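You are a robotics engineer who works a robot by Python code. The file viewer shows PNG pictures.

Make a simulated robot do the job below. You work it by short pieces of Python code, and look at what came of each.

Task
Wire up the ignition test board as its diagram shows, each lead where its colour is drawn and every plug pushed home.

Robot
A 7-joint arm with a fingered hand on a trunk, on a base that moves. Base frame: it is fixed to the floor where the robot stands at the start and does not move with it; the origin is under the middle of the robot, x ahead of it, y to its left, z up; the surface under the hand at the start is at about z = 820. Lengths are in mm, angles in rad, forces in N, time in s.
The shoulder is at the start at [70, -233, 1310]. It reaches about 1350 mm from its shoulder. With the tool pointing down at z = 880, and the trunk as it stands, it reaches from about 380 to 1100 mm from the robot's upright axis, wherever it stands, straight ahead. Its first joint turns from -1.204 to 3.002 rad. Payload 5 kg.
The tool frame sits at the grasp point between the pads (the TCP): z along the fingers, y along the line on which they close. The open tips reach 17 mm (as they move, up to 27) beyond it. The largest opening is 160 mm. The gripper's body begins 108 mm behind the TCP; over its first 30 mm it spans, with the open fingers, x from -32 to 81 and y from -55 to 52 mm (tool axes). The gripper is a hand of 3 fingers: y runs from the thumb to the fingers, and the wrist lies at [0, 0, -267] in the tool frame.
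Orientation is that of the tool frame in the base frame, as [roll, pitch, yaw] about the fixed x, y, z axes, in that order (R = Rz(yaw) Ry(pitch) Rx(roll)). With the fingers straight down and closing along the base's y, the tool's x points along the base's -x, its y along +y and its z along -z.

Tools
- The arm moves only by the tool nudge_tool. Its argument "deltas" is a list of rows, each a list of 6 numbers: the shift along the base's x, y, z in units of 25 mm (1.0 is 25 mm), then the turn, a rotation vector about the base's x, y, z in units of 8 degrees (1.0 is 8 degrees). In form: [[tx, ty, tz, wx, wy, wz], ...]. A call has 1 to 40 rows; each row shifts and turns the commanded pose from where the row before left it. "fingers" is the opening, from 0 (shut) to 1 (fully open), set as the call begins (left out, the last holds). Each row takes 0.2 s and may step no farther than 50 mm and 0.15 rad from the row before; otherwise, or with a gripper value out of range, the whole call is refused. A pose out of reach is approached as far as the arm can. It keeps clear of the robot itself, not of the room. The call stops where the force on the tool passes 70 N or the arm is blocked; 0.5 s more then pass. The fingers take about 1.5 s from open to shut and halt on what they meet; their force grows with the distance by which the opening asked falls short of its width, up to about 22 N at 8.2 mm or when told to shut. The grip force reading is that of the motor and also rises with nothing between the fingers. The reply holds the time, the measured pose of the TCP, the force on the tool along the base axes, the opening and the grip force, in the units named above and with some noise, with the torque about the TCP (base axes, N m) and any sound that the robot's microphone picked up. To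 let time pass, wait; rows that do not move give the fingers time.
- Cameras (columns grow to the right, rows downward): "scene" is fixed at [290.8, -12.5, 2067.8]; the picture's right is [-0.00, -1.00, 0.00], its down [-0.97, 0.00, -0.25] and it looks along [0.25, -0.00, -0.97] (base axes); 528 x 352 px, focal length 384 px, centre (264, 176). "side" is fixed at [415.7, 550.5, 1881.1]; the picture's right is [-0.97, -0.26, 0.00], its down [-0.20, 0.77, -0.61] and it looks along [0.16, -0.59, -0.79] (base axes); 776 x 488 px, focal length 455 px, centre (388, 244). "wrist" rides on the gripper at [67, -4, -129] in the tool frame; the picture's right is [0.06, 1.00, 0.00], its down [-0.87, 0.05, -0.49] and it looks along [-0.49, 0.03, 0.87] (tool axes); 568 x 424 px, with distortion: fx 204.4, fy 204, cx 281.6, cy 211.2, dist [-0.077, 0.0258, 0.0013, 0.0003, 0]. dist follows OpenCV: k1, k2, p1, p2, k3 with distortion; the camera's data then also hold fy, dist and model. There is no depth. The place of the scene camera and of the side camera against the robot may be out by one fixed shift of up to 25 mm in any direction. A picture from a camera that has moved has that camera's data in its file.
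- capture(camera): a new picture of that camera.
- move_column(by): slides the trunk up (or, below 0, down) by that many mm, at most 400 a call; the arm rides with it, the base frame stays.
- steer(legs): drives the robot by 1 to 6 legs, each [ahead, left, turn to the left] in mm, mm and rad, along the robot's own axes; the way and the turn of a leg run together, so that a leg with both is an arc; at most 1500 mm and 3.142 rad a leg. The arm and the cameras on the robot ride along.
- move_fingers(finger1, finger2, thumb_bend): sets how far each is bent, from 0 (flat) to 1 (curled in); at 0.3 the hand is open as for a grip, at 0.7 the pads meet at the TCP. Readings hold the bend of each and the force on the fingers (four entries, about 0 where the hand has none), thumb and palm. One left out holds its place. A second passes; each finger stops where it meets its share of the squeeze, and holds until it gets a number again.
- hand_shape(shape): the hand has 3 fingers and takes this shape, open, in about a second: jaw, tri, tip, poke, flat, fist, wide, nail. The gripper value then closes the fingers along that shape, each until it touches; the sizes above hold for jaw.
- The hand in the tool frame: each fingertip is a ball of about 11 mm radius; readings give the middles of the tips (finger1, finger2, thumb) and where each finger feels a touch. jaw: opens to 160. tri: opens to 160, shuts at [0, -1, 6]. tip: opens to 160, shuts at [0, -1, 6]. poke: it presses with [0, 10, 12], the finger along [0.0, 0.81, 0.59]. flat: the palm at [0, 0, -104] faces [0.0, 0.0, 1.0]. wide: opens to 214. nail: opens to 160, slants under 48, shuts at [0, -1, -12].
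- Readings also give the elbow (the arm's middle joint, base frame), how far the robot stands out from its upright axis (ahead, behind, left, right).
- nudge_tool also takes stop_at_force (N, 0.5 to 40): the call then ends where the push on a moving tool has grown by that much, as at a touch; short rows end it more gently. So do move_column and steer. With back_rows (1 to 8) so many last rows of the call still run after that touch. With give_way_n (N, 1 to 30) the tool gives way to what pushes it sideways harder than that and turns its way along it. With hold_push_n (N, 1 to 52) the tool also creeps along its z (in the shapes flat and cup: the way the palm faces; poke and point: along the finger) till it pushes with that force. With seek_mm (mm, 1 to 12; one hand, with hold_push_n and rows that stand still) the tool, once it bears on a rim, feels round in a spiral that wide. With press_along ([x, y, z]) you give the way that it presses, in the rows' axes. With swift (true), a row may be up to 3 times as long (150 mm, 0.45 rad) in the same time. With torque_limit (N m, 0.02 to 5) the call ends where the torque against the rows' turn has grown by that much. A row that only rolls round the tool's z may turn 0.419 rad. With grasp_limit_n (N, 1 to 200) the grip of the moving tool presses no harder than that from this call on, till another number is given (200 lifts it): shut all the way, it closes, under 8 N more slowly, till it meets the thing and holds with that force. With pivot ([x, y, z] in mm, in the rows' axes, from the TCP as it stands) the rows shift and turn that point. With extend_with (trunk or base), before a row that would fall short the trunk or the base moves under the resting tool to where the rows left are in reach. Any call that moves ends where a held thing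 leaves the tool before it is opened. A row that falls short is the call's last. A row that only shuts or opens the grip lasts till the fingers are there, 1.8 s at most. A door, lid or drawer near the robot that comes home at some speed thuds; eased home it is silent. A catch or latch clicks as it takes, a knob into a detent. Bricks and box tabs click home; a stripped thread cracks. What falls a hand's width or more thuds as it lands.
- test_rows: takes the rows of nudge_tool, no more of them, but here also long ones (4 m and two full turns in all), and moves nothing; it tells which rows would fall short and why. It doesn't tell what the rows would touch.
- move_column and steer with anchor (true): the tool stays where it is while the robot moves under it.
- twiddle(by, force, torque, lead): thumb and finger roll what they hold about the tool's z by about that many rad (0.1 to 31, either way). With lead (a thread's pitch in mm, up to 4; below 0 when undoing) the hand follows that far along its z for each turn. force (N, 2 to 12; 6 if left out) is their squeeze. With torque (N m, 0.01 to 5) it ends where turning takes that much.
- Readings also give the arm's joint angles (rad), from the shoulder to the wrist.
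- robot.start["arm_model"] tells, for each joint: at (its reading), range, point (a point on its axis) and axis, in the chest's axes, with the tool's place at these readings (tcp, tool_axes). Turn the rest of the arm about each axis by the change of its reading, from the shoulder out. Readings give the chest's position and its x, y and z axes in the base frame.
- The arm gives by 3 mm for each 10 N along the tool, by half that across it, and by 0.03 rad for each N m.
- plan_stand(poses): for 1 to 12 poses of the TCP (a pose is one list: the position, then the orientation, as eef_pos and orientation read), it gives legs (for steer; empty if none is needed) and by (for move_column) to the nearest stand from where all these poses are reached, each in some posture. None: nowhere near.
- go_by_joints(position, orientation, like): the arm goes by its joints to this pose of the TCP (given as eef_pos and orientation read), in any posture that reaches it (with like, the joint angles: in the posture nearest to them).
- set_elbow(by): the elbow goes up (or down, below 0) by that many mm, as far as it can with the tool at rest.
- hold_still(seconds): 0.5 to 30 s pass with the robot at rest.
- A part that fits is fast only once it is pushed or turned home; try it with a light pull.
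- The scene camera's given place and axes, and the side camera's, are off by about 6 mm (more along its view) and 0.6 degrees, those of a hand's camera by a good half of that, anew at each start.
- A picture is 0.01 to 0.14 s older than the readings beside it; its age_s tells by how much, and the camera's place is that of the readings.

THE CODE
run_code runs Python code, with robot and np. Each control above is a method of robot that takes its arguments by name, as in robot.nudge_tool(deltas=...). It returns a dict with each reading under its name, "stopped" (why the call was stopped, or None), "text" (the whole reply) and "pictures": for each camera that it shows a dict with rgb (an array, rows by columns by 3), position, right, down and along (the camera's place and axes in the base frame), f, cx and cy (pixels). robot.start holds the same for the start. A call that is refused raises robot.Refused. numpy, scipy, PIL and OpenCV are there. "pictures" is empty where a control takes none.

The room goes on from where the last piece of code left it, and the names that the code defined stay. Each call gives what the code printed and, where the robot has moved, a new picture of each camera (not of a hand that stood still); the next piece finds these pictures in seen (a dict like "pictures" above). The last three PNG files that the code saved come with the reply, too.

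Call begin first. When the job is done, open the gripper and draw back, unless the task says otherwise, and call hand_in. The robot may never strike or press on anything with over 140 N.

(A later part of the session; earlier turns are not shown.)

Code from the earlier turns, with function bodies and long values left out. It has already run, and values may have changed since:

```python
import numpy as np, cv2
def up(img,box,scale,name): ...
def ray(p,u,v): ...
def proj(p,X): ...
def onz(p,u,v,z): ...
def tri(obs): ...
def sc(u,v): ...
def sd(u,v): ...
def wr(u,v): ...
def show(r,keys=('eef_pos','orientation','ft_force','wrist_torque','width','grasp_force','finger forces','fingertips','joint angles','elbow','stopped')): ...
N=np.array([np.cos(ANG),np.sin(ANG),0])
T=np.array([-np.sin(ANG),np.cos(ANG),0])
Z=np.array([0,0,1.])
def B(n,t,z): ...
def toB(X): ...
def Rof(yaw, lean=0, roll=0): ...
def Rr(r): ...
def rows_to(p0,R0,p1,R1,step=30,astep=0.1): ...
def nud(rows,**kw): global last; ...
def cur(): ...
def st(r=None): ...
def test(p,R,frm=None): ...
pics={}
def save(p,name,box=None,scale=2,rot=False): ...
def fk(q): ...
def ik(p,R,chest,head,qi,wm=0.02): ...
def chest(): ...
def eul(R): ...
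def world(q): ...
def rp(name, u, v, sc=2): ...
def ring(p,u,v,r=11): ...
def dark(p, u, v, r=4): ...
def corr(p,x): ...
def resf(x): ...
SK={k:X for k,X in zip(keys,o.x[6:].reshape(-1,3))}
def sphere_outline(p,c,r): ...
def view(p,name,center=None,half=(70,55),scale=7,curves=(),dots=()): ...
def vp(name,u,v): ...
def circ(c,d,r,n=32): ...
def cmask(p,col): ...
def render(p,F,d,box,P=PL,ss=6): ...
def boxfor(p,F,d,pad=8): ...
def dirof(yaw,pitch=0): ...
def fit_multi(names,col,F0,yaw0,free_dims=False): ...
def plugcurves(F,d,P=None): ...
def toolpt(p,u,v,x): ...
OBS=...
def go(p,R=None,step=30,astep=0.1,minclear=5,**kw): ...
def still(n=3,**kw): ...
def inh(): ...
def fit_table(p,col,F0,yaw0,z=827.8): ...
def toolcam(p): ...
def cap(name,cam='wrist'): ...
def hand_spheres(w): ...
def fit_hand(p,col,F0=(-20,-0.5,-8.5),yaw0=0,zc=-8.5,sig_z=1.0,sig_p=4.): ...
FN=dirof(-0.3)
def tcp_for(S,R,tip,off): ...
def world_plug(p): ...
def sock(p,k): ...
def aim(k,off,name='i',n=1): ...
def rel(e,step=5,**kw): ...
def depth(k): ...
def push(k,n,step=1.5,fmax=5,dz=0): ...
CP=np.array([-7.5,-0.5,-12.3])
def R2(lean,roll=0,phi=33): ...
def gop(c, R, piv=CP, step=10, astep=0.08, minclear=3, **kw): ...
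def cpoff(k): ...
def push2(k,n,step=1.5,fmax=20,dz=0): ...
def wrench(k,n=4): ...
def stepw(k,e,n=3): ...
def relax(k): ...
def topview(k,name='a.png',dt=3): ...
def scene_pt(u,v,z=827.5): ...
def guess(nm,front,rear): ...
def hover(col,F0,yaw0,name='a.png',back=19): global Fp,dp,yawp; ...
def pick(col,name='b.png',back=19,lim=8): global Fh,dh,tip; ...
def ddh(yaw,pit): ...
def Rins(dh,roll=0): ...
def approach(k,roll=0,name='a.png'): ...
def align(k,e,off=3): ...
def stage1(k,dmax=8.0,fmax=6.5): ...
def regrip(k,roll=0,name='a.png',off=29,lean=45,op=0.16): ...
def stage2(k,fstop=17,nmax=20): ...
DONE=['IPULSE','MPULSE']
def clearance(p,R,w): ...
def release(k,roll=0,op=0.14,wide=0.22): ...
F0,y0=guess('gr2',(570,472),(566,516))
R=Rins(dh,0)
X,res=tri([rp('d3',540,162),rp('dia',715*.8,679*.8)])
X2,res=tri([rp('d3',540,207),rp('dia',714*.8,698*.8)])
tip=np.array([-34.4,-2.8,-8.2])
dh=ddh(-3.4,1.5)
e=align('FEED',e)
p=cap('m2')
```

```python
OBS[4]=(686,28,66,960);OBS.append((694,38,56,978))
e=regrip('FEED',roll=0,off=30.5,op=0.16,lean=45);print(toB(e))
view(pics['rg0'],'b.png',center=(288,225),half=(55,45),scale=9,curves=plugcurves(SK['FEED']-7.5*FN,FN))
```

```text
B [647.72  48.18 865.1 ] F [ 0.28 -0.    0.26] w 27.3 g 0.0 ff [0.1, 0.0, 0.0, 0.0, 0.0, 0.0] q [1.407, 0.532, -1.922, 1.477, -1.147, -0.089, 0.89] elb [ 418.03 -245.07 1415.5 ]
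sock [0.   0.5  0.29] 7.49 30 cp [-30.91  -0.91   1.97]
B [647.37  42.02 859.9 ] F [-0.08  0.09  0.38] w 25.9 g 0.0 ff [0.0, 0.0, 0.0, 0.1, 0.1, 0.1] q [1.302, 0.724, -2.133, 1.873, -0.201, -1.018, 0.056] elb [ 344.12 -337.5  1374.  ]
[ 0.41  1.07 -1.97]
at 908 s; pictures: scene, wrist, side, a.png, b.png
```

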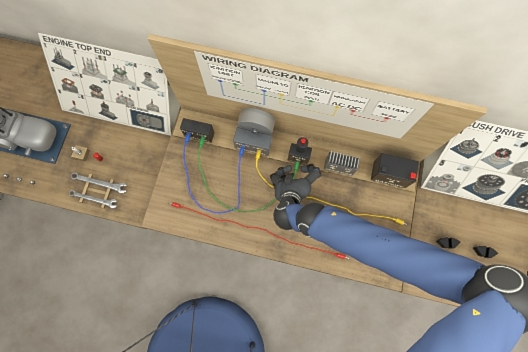

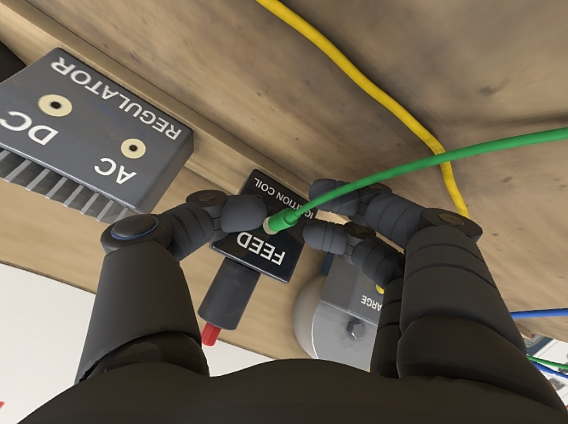

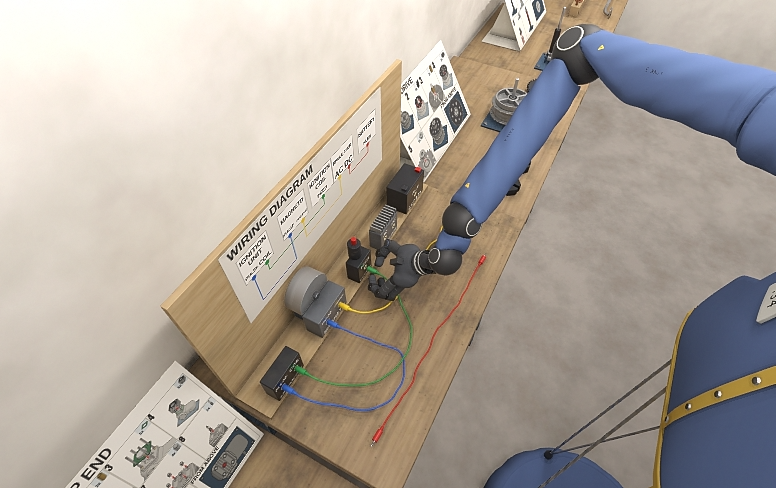

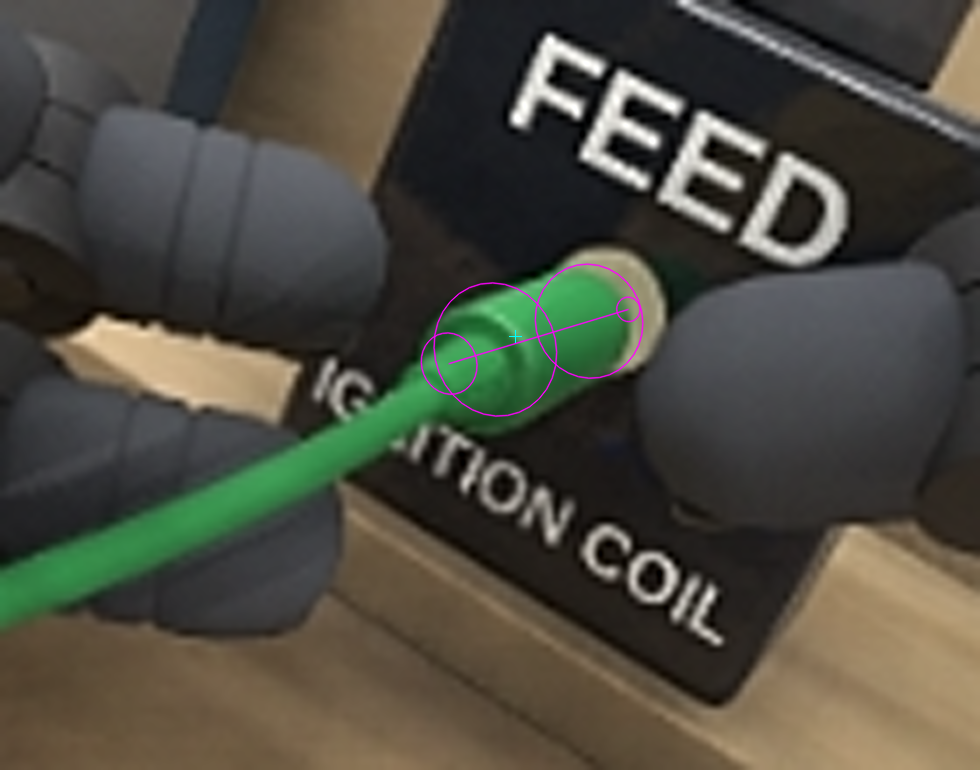

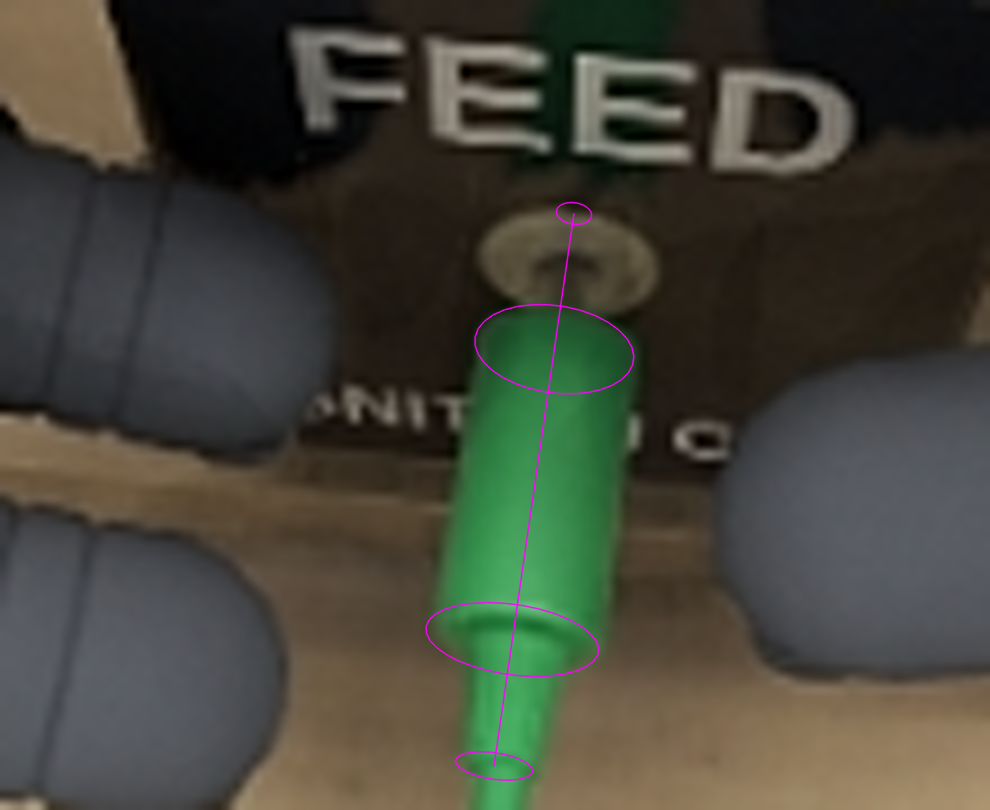

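```python
rel(1.0*T-3.5*Z);still(2);print(cpoff('FEED'))
stage2('FEED',nmax=24)
p=cap('k3');S=SK['FEED'];view(p,'a.png',center=(288,215),half=(70,55),scale=7,curves=plugcurves(S,FN),dots=[p['tcp']+p['R']@CP])
```

```text
[-31.37  -0.55  -3.12]
{'width': 0.1, 'grasp_force': 15.8, 'finger forces': [0.1, 11.9, 0.1, 0.0, 12.7, 0.0], 'fingertips': [[14.4, 3.1, -15.5], [-14.8, 13.0, -10.8], [0.3, -12.8, -14.1]], 'touch': [None, [-10.5, 6.5, -10.5], [-3.9, -3.6, -11.3]], 'ft_force': [2.0, 0.8, 0.6]}
cp [-30.98  -0.46  -3.12] F [1.98 0.15 0.74] M [ -3. -21.  18.] ff [0.0, 12.1] 12.7 []
cp [-29.59   1.01  -0.62] F [-1.74 -0.36  0.04] M [-42.   6.  42.] ff [0.1, 13.4] 14.6 []
cp [-29.11   1.13  -0.32] F [-3.89 -0.62 -0.05] M [23. 29. 34.] ff [0.0, 13.8] 16.5 []
cp [-30.06   0.79  -2.02] F [-5.31 -0.78  0.15] M [-14.  30.   5.] ff [0.0, 14.2] 17.5 []
cp [-29.93   0.72  -1.82] F [-7.39 -1.57  0.15] M [11. 79. 47.] ff [0.0, 14.6] 19.1 []
cp [-28.45   0.06  -0.12] F [-7.51 -0.25 -0.33] M [-23.  31.  22.] ff [0.1, 14.8] 18.3 []
cp [-27.36  -0.59  -3.23] F [-10.06  -0.11   0.32] M [11. 77. 23.] ff [0.1, 15.3] 18.3 []
cp [-26.85  -0.57  -3.13] F [-11.79  -0.39  -0.21] M [ 15. 128.  -6.] ff [0.0, 15.4] 19.1 []
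cp [-27.15  -0.65  -1.93] F [-14.11  -1.18   0.12] M [-8. 94. 25.] ff [0.0, 15.7] 20.2 []
cp [-26.84  -0.67  -2.03] F [-14.85  -1.29   0.14] M [-17.  90.  35.] ff [0.0, 15.8] 20.5 []
cp [-25.77  -0.74  -2.22] F [-16.35  -0.67   0.18] M [ 23. 120.  50.] ff [0.0, 16.4] 20.7 []
cp [-25.31  -0.94  -2.32] F [-16.75  -0.54   0.11] M [ 16. 103.  32.] ff [0.0, 16.8] 20.8 []
cp [-25.18  -1.53  -2.12] F [-17.32  -0.25   0.12] M [ 12. 101.  42.] ff [0.0, 17.3] 21.6 []
travel 5.801583251063949
at 933 s; pictures: scene, wrist, side, a.png
```

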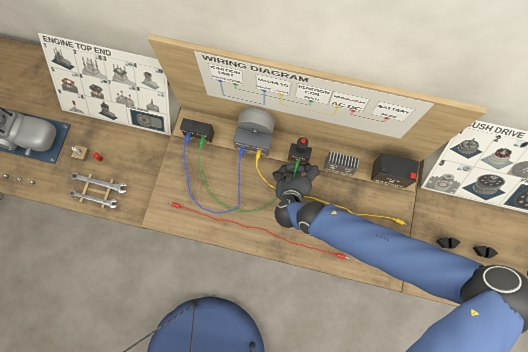

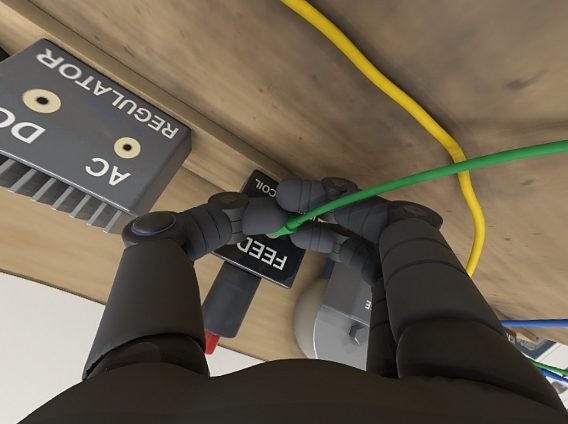

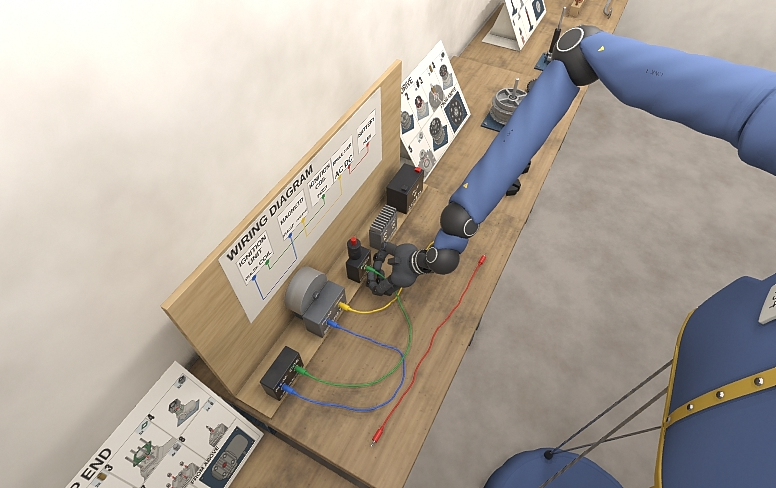

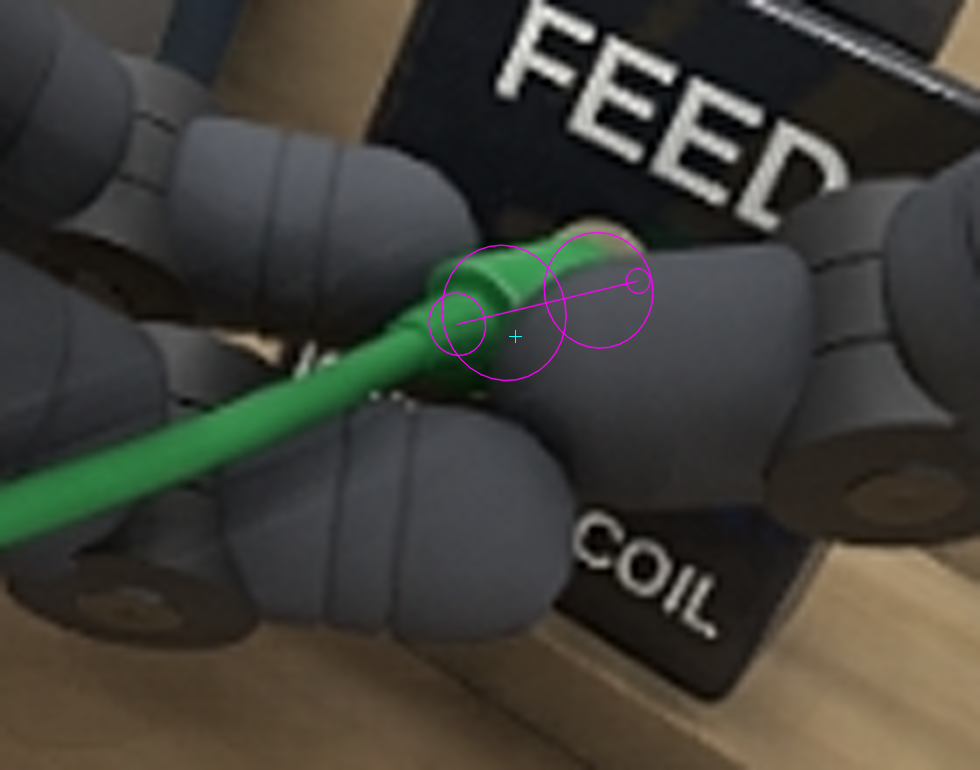

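```python
F_,M_=wrench('FEED',2)
for i in range(7):
    adv=1.0 if F_[0]>-15.5 else 0.0
    F_,M_=stepw('FEED',adv*FN+np.clip(0.008*M_[1],-.8,.8)*Z-np.clip(0.008*M_[2],-.6,.6)*T,n=2)
p=cap('k3');S=SK['FEED'];view(p,'a.png',center=(288,215),half=(70,55),scale=7,curves=plugcurves(S,FN),dots=[p['tcp']+p['R']@CP])
```

```text
cp [-20.36  -1.03  -1.33] F [-9.99  0.06 -1.02] M [-5. 62. 35.] ff [0.1, 15.2] 20.2 []
cp [-20.36  -1.03  -1.33] F [-9.97 -0.01 -0.9 ] M [-23.  71.  16.] ff [0.1, 15.1] 20.0 []
cp [-20.07  -1.71  -0.92] F [-12.05   0.52  -2.56] M [-1. 39.  4.] ff [0.1, 16.1] 21.9 []
cp [-19.9   -1.98  -0.82] F [-14.23  -0.18  -2.26] M [-15.  49.  38.] ff [0.1, 16.5] 22.6 []
cp [-19.68  -2.03  -0.72] F [-16.97  -0.91  -2.37] M [-17.  71.  61.] ff [0.1, 16.9] 23.3 []
cp [-19.81  -2.79   0.68] F [-16.89  -0.54  -4.56] M [-24.  16.   7.] ff [0.1, 17.0] 24.3 []
cp [-19.72  -2.76   0.68] F [-17.    -0.8   -4.19] M [-19.  23.  42.] ff [0.0, 17.0] 24.2 []
at 946 s; pictures: scene, wrist, side, a.png
```

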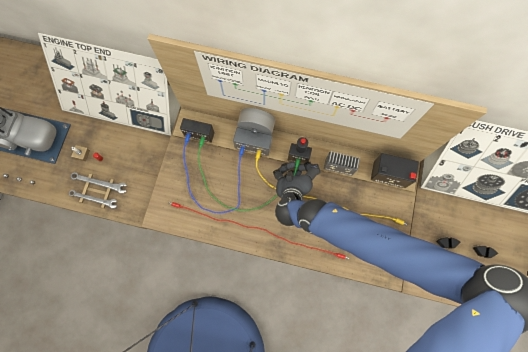

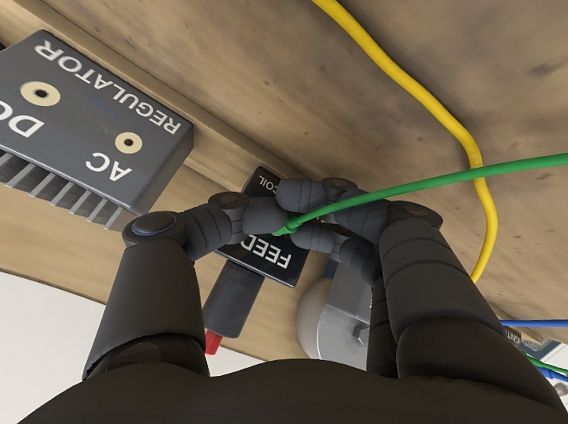

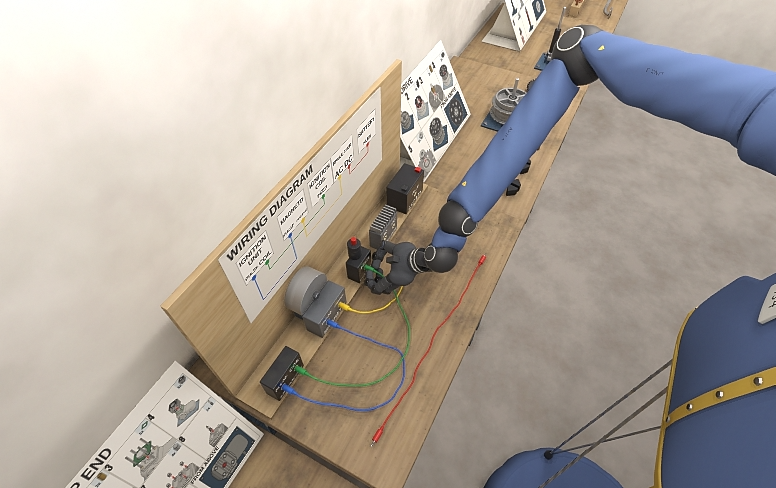

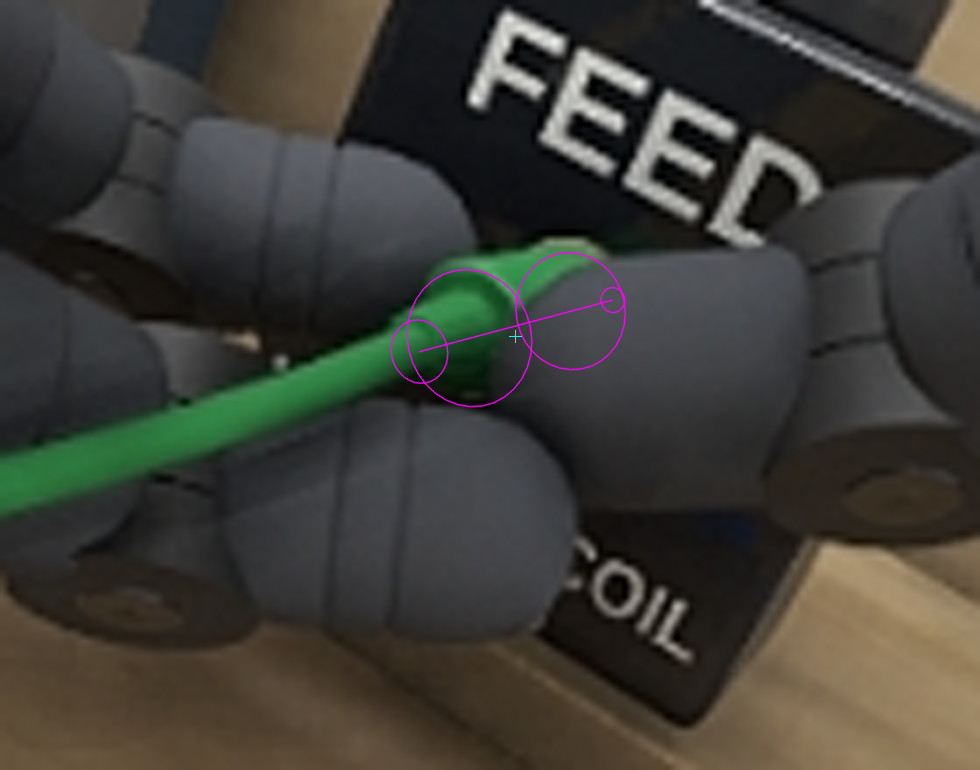

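```python
relax('FEED')
still(6,fingers=0.15);st()
rel(-18*FN,step=6,stop_at_force=4);still(3,fingers=0.24)
gop(SK['FEED']-36*FN+3*Z+2*T,Rof(0),stop_at_force=4,minclear=2);st()
p=cap('x1');save(p,'b.png',rot=True)
rel(50*Z-5*N,step=12,stop_at_force=3);st()
DONE.append('FEED')
topview('FEED')
```

```text
cp [-20.28  -2.59   0.98] F [-9.23  1.09 -3.07] M [-5. -8. 33.] ff [0.1, 14.9] 19.8 []
cp [-21.75  -2.4   -0.73] F [-2.44  0.95  0.93] M [11. 86. -5.] ff [0.1, 14.0] 15.3 []
cp [-21.85  -2.42  -0.73] F [-1.28  1.77  1.02] M [56. 60. 14.] ff [0.1, 14.0] 14.6 []
B [656.97  41.06 857.  ] F [-0.49  0.36  0.46] w 24.6 g 0.1 ff [0.0, 0.0, 0.1, 0.1, 0.0, 0.0] q [1.295, 0.723, -2.115, 1.852, -0.209, -1.002, 0.051] elb [ 344.82 -339.49 1371.5 ]
B [631.76  48.2  861.6 ] F [-0.05 -1.04  0.5 ] w 36.4 g 0.0 ff [0.0, 0.1, 0.0, 0.0, 0.0, 0.0] q [1.265, 0.592, -1.696, 1.517, -1.255, -0.236, 0.895] elb [ 386.94 -274.57 1359.2 ]
B [627.52  49.12 913.2 ] F [ 0.76  0.7  -0.2 ] w 36.4 g 0.1 ff [0.0, 0.0, 0.0, 0.1, 0.0, 0.1] q [1.356, 0.611, -1.738, 1.599, -1.279, -0.185, 0.967] elb [ 394.2  -284.53 1404.3 ]
B [597.91  49.   893.8 ] F [ 0.05  0.04 -0.1 ] w 36.4 g 0.0 ff [0.0, 0.0, 0.1, 0.1, 0.0, 0.0] q [1.511, 0.578, -2.054, 1.679, -1.058, -0.11, -1.972] elb [ 412.78 -272.49 1470.3 ]
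at 972 s; pictures: scene, wrist, side, b.png, a.png
```

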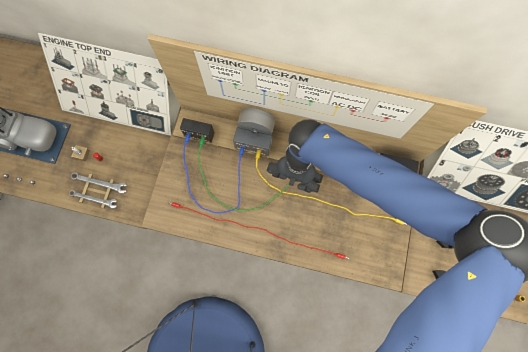

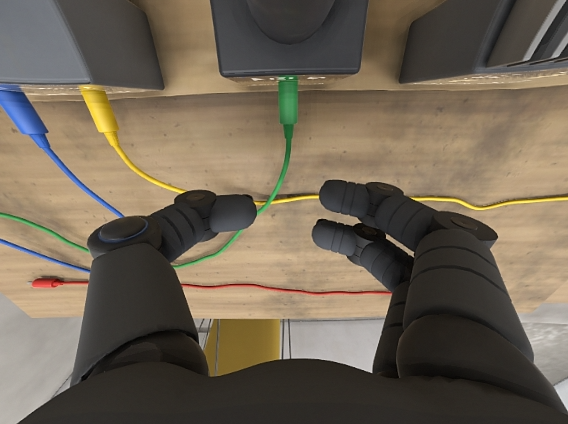

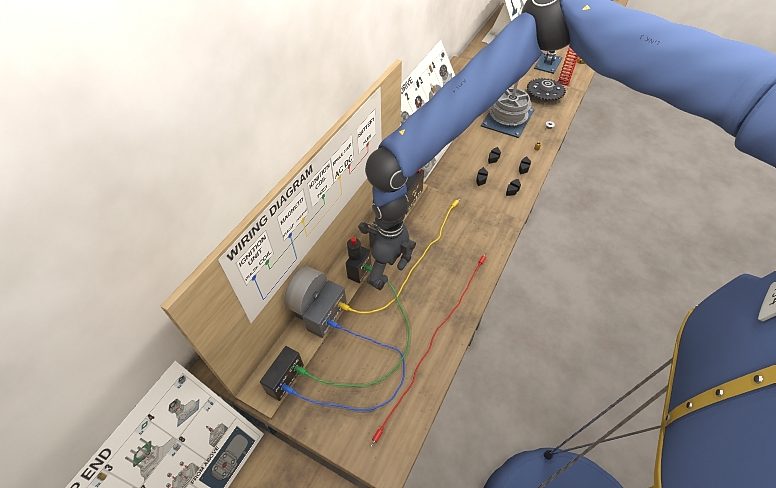

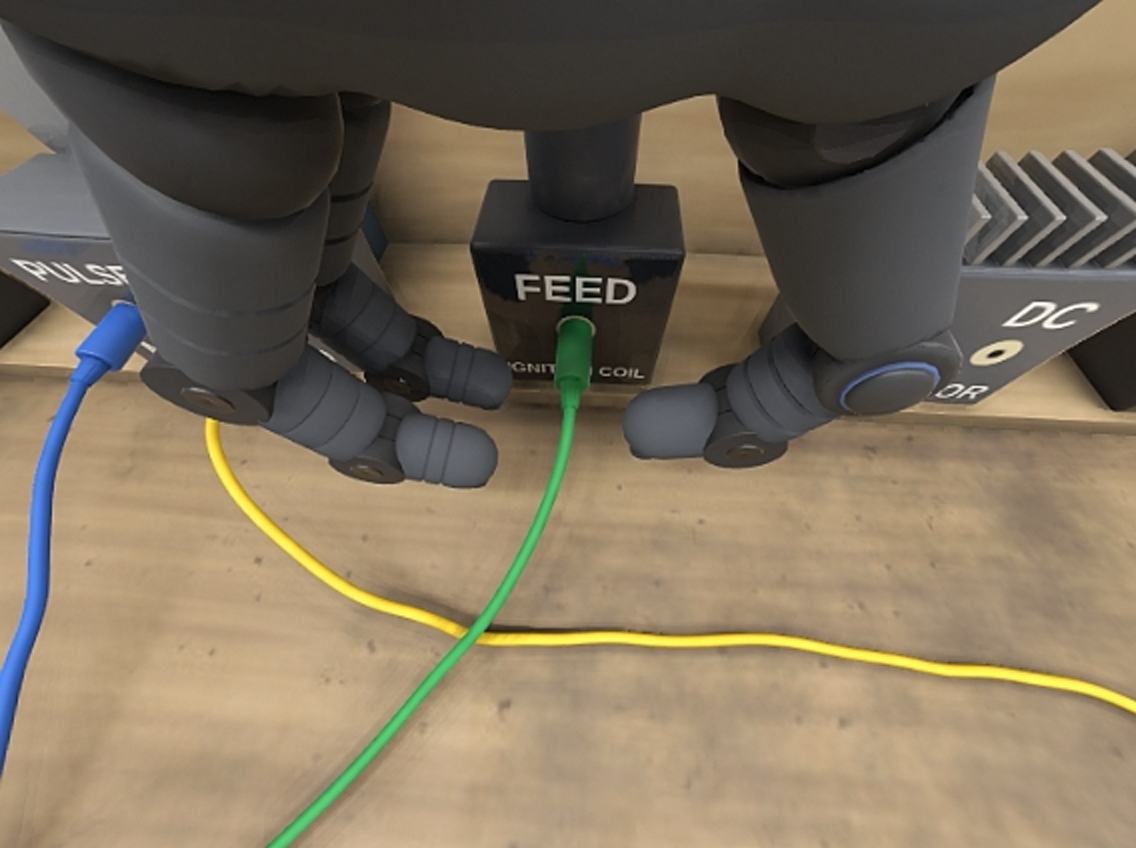

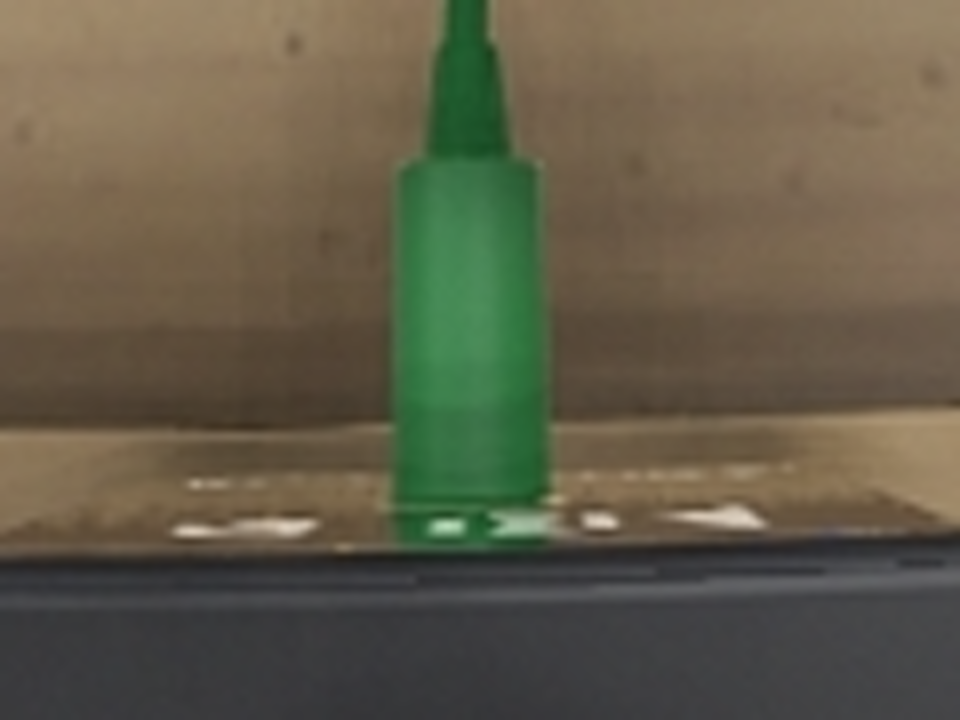

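```python
go(B(560,49,980),Rof(175,0)); go(B(540,-100,980),Rof(30,0)); go(B(550,-300,930),Rof(-95),fingers=0.16);still(2)
p=cap('y0');save(p,'a.png',rot=True);st()
```

```text
B [ 550.19 -299.93  929.2 ] F [0.01 0.05 0.  ] w 24.9 g 0.1 ff [0.0, 0.0, 0.0, 0.1, 0.0, 0.1] q [1.314, 1.119, -1.681, 1.639, -1.239, -0.14, 2.159] elb [ 192.36 -479.59 1439.9 ]
at 984 s; pictures: scene, wrist, side, a.png
```

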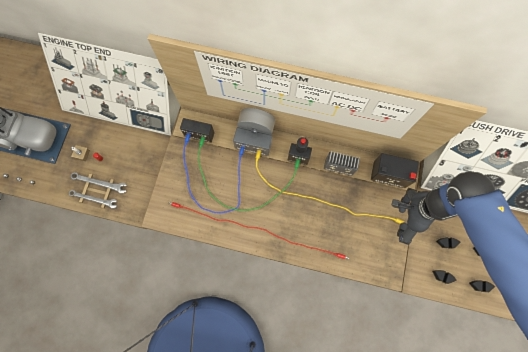

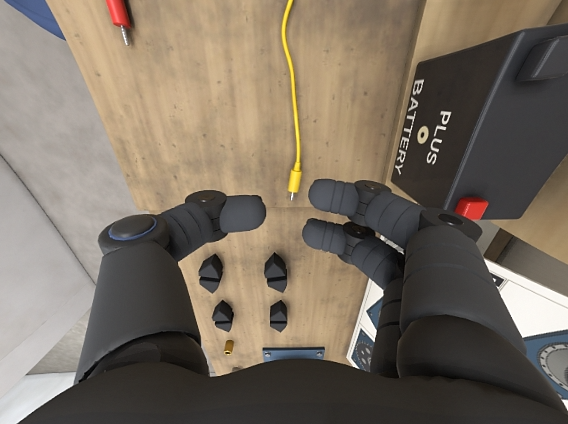

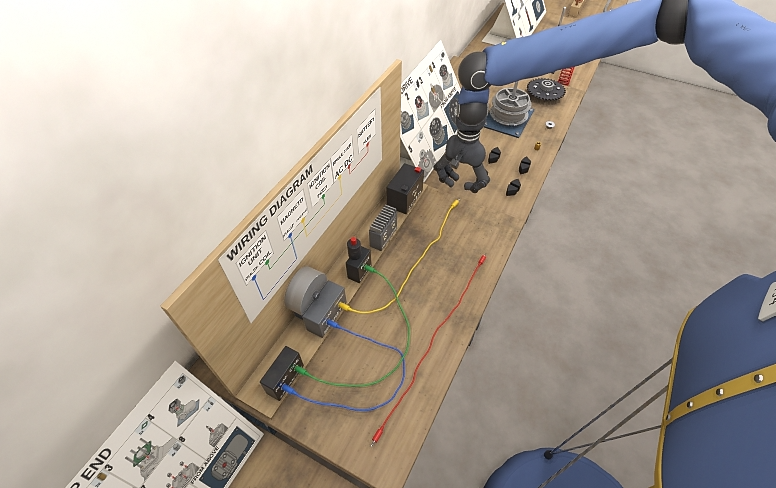

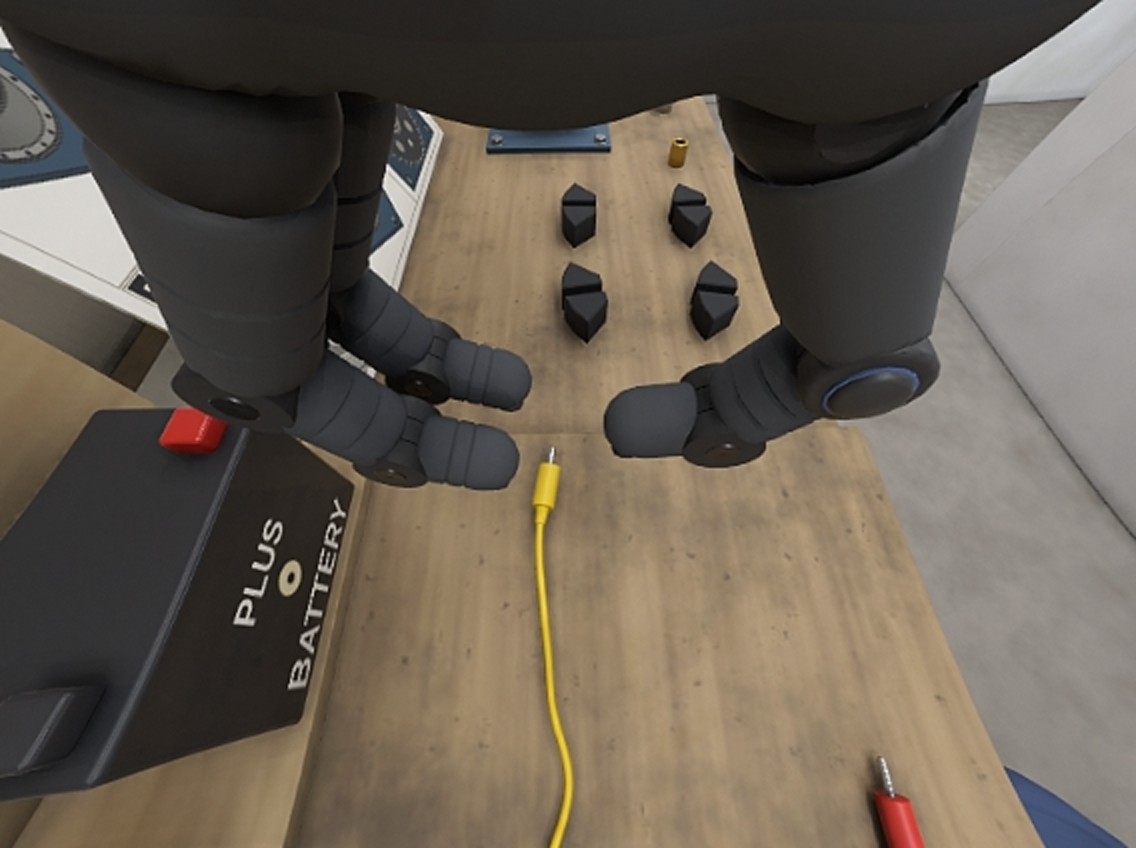

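```python
F0,y0=guess('y0',(549,464),(543,508));print(toB(F0),y0)
hover('yellow',F0,y0,back=19.5)
```

```text
[ 559.95 -334.88  827.5 ] -97.15590159414485
far [ 560.02 -333.21  827.8 ] -98.01699997753379
near [ 560.51 -333.56  827.8 ] -98.90986659108243
B [ 561.65 -314.84  847.7 ] F [ 0.15 -0.37  0.05] w 24.9 g 0.1 ff [0.0, 0.0, 0.0, 0.1, 0.1, 0.0] q [1.227, 1.065, -1.712, 1.51, -1.115, -0.148, 2.131] elb [ 210.44 -465.5  1402.4 ]
at 989 s; pictures: scene, wrist, side, a.png
```

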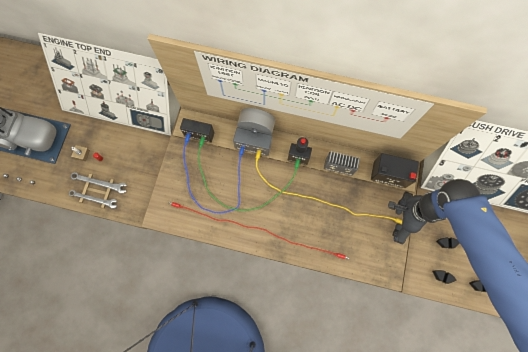

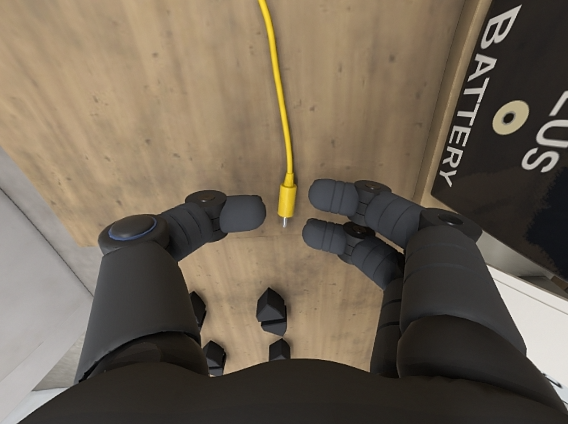

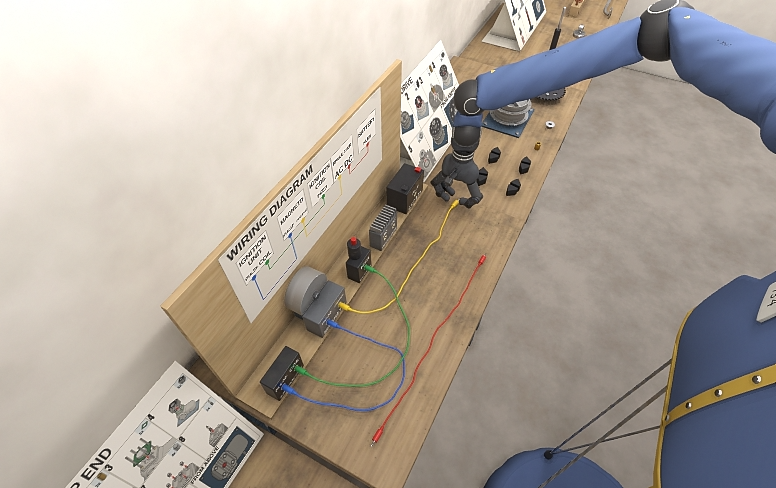

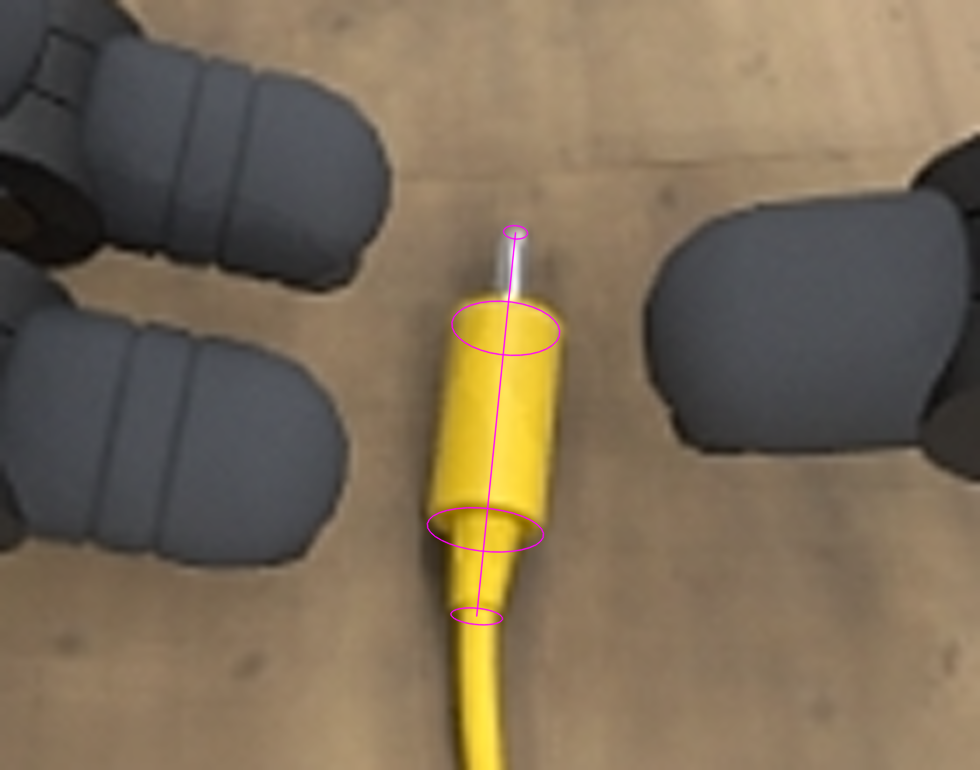

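```python
pick('yellow',lim=10,back=19.5)
```

```text
B [ 564.49 -313.01  827.4 ] F [ 0.22 -0.46  0.  ] w 24.9 g 0.1 ff [0.1, 0.1, 0.0, 0.0, 0.1, 0.1] q [1.203, 1.044, -1.712, 1.477, -1.094, -0.152, 2.133] elb [ 214.64 -455.32 1393.3 ]
STOPPED: stopped in row 8: the force on the tool changed by as much as was asked; the commanded pose now lies on the row's line, as far along as the tool got
B [ 564.63 -315.24  819.  ] F [-0.25 -0.68  0.2 ] w 25.7 g 0.1 ff [0.2, 0.0, 0.0, 0.0, 0.1, 0.0] q [1.189, 1.038, -1.71, 1.464, -1.082, -0.154, 2.124] elb [ 216.73 -455.02 1386.6 ]
{'width': 5.7, 'grasp_force': 5.8, 'finger forces': [2.7, 4.3, 0.0, 0.1, 5.5, 0.0], 'fingertips': [[14.7, 12.7, -11.7], [-15.0, 12.3, -12.1], [0.1, -15.4, -12.5]], 'touch': [[15.3, 4.8, -7.5], [-15.0, 6.3, -8.3], [-1.5, -8.2, -9.3]], 'ft_force': [0.5, 0.7, 3.8]}
{'width': 4.6, 'grasp_force': 10.3, 'finger forces': [3.0, 4.5, 0.0, 0.0, 8.0, 0.0], 'fingertips': [[15.2, 11.5, -11.8], [-14.8, 11.8, -11.9], [0.1, -15.4, -12.5]], 'touch': [[14.7, 3.0, -9.0], [-14.4, 3.8, -10.1], [-0.9, -7.2, -9.2]], 'ft_force': [-0.2, 0.2, 0.4]}
[-20.09  -1.54  -8.36] (np.float64(-2.6), np.float64(-0.3)) tip [-34.07  -2.17  -8.29]
at 996 s; pictures: scene, wrist, side, b.png
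```

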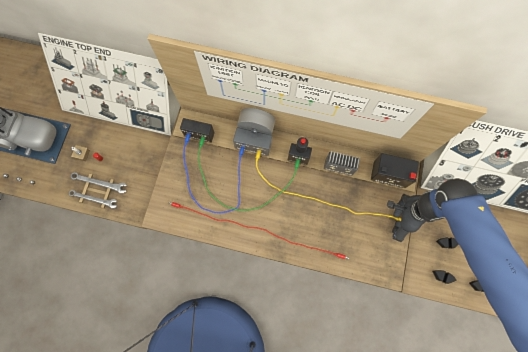

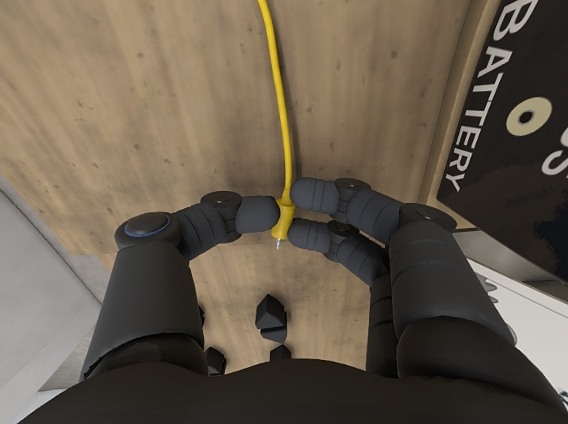

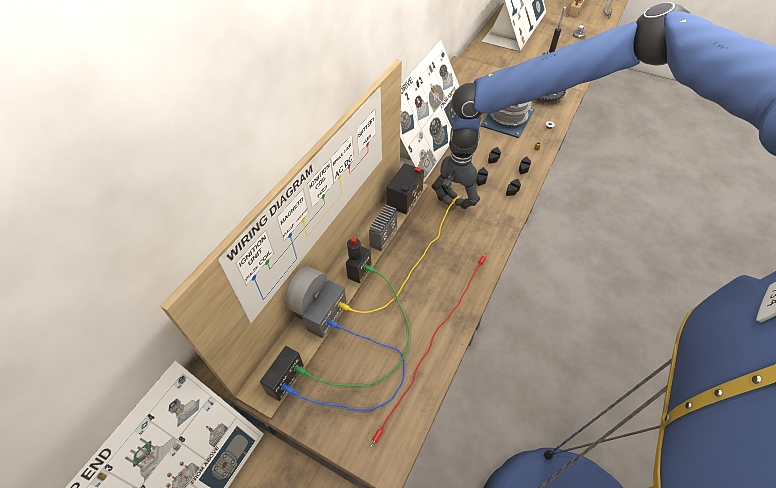

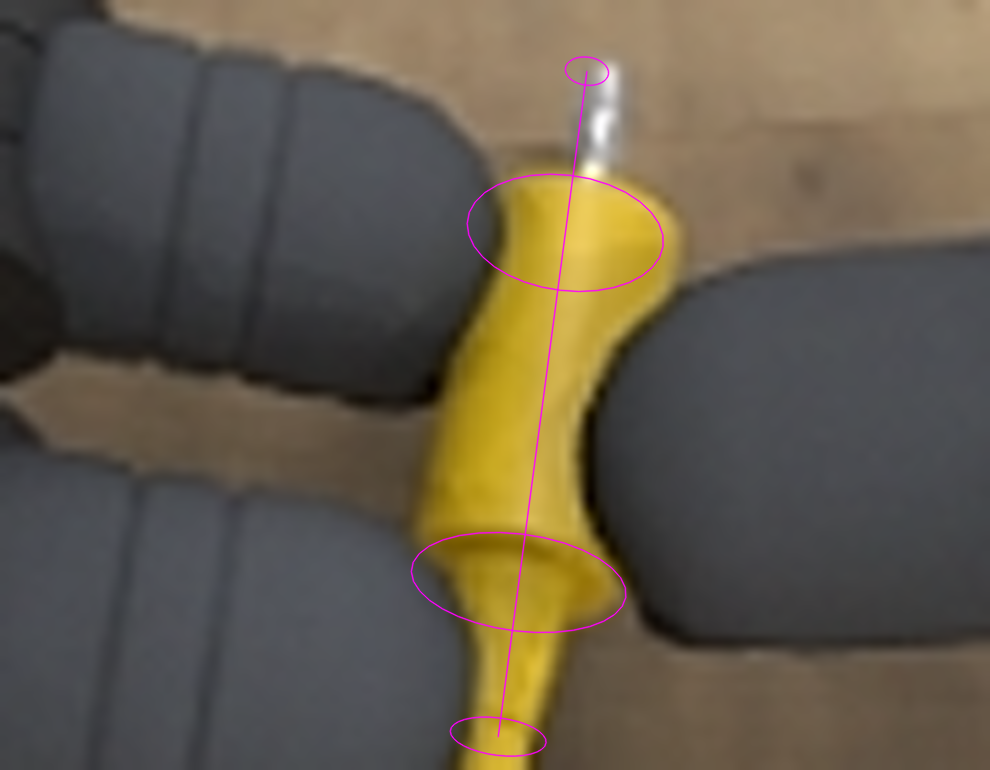

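```python
go(B(545,-290,890),Rof(-90),step=20,stop_at_force=5);st()
go(B(530,-170,895),Rof(-50),step=20,stop_at_force=5);st()
go(B(570,-75,890),Rof(0),step=20,stop_at_force=5);st()
k='AC'
R=Rins(dh,0); gop(SK[k]-30*FN,R,piv=tip,stop_at_force=5);still(3);inh()
p=cap('h3');Fh,dh,ang=fit_hand(p,'yellow',sig_z=0.3,sig_p=1.);tip=Fh+14*dh;print(Fh,ang,'tip',tip)
view(toolcam(p),'b.png',center=(288,220),half=(45,35),scale=11,curves=plugcurves(Fh,dh))
view(toolcam(p),'a.png',center=(288,220),half=(45,35),scale=11)
```

```text
B [ 543.75 -289.97  890.8 ] F [-0.07  0.7   0.  ] w 4.6 g 9.7 ff [3.1, 4.4, 0.0, 0.1, 7.9, 0.0] q [1.255, 1.098, -1.674, 1.628, -1.196, -0.171, 2.072] elb [ 194.08 -474.84 1417.  ]
B [ 531.29 -168.77  894.  ] F [0.08 0.53 0.1 ] w 4.6 g 10.3 ff [3.1, 4.6, 0.1, 0.0, 7.9, 0.0] q [1.297, 0.995, -1.738, 1.766, -1.21, -0.223, 1.614] elb [ 247.74 -444.99 1415.1 ]
B [570.51 -76.76 890.4 ] F [-0.17  0.68  0.3 ] w 4.6 g 9.3 ff [3.0, 4.4, 0.1, 0.0, 7.9, 0.0] q [1.365, 0.829, -1.824, 1.726, -1.187, -0.204, 0.871] elb [ 319.69 -380.82 1416.3 ]
{'width': 4.6, 'grasp_force': 10.3, 'finger forces': [3.0, 4.6, 0.0, 0.0, 7.9, 0.0], 'fingertips': [[15.2, 11.5, -11.8], [-14.8, 11.8, -11.9], [0.1, -15.4, -12.5]], 'touch': [[14.3, 2.9, -7.8], [-14.0, 4.0, -9.6], [-0.7, -7.0, -10.1]], 'ft_force': [0.1, -1.1, 0.1]}
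[-20.02  -1.28  -8.35] (np.float64(-2.3), np.float64(-0.3)) tip [-34.01  -1.84  -8.28]
at 1012 s; pictures: scene, wrist, side, b.png, a.png
```

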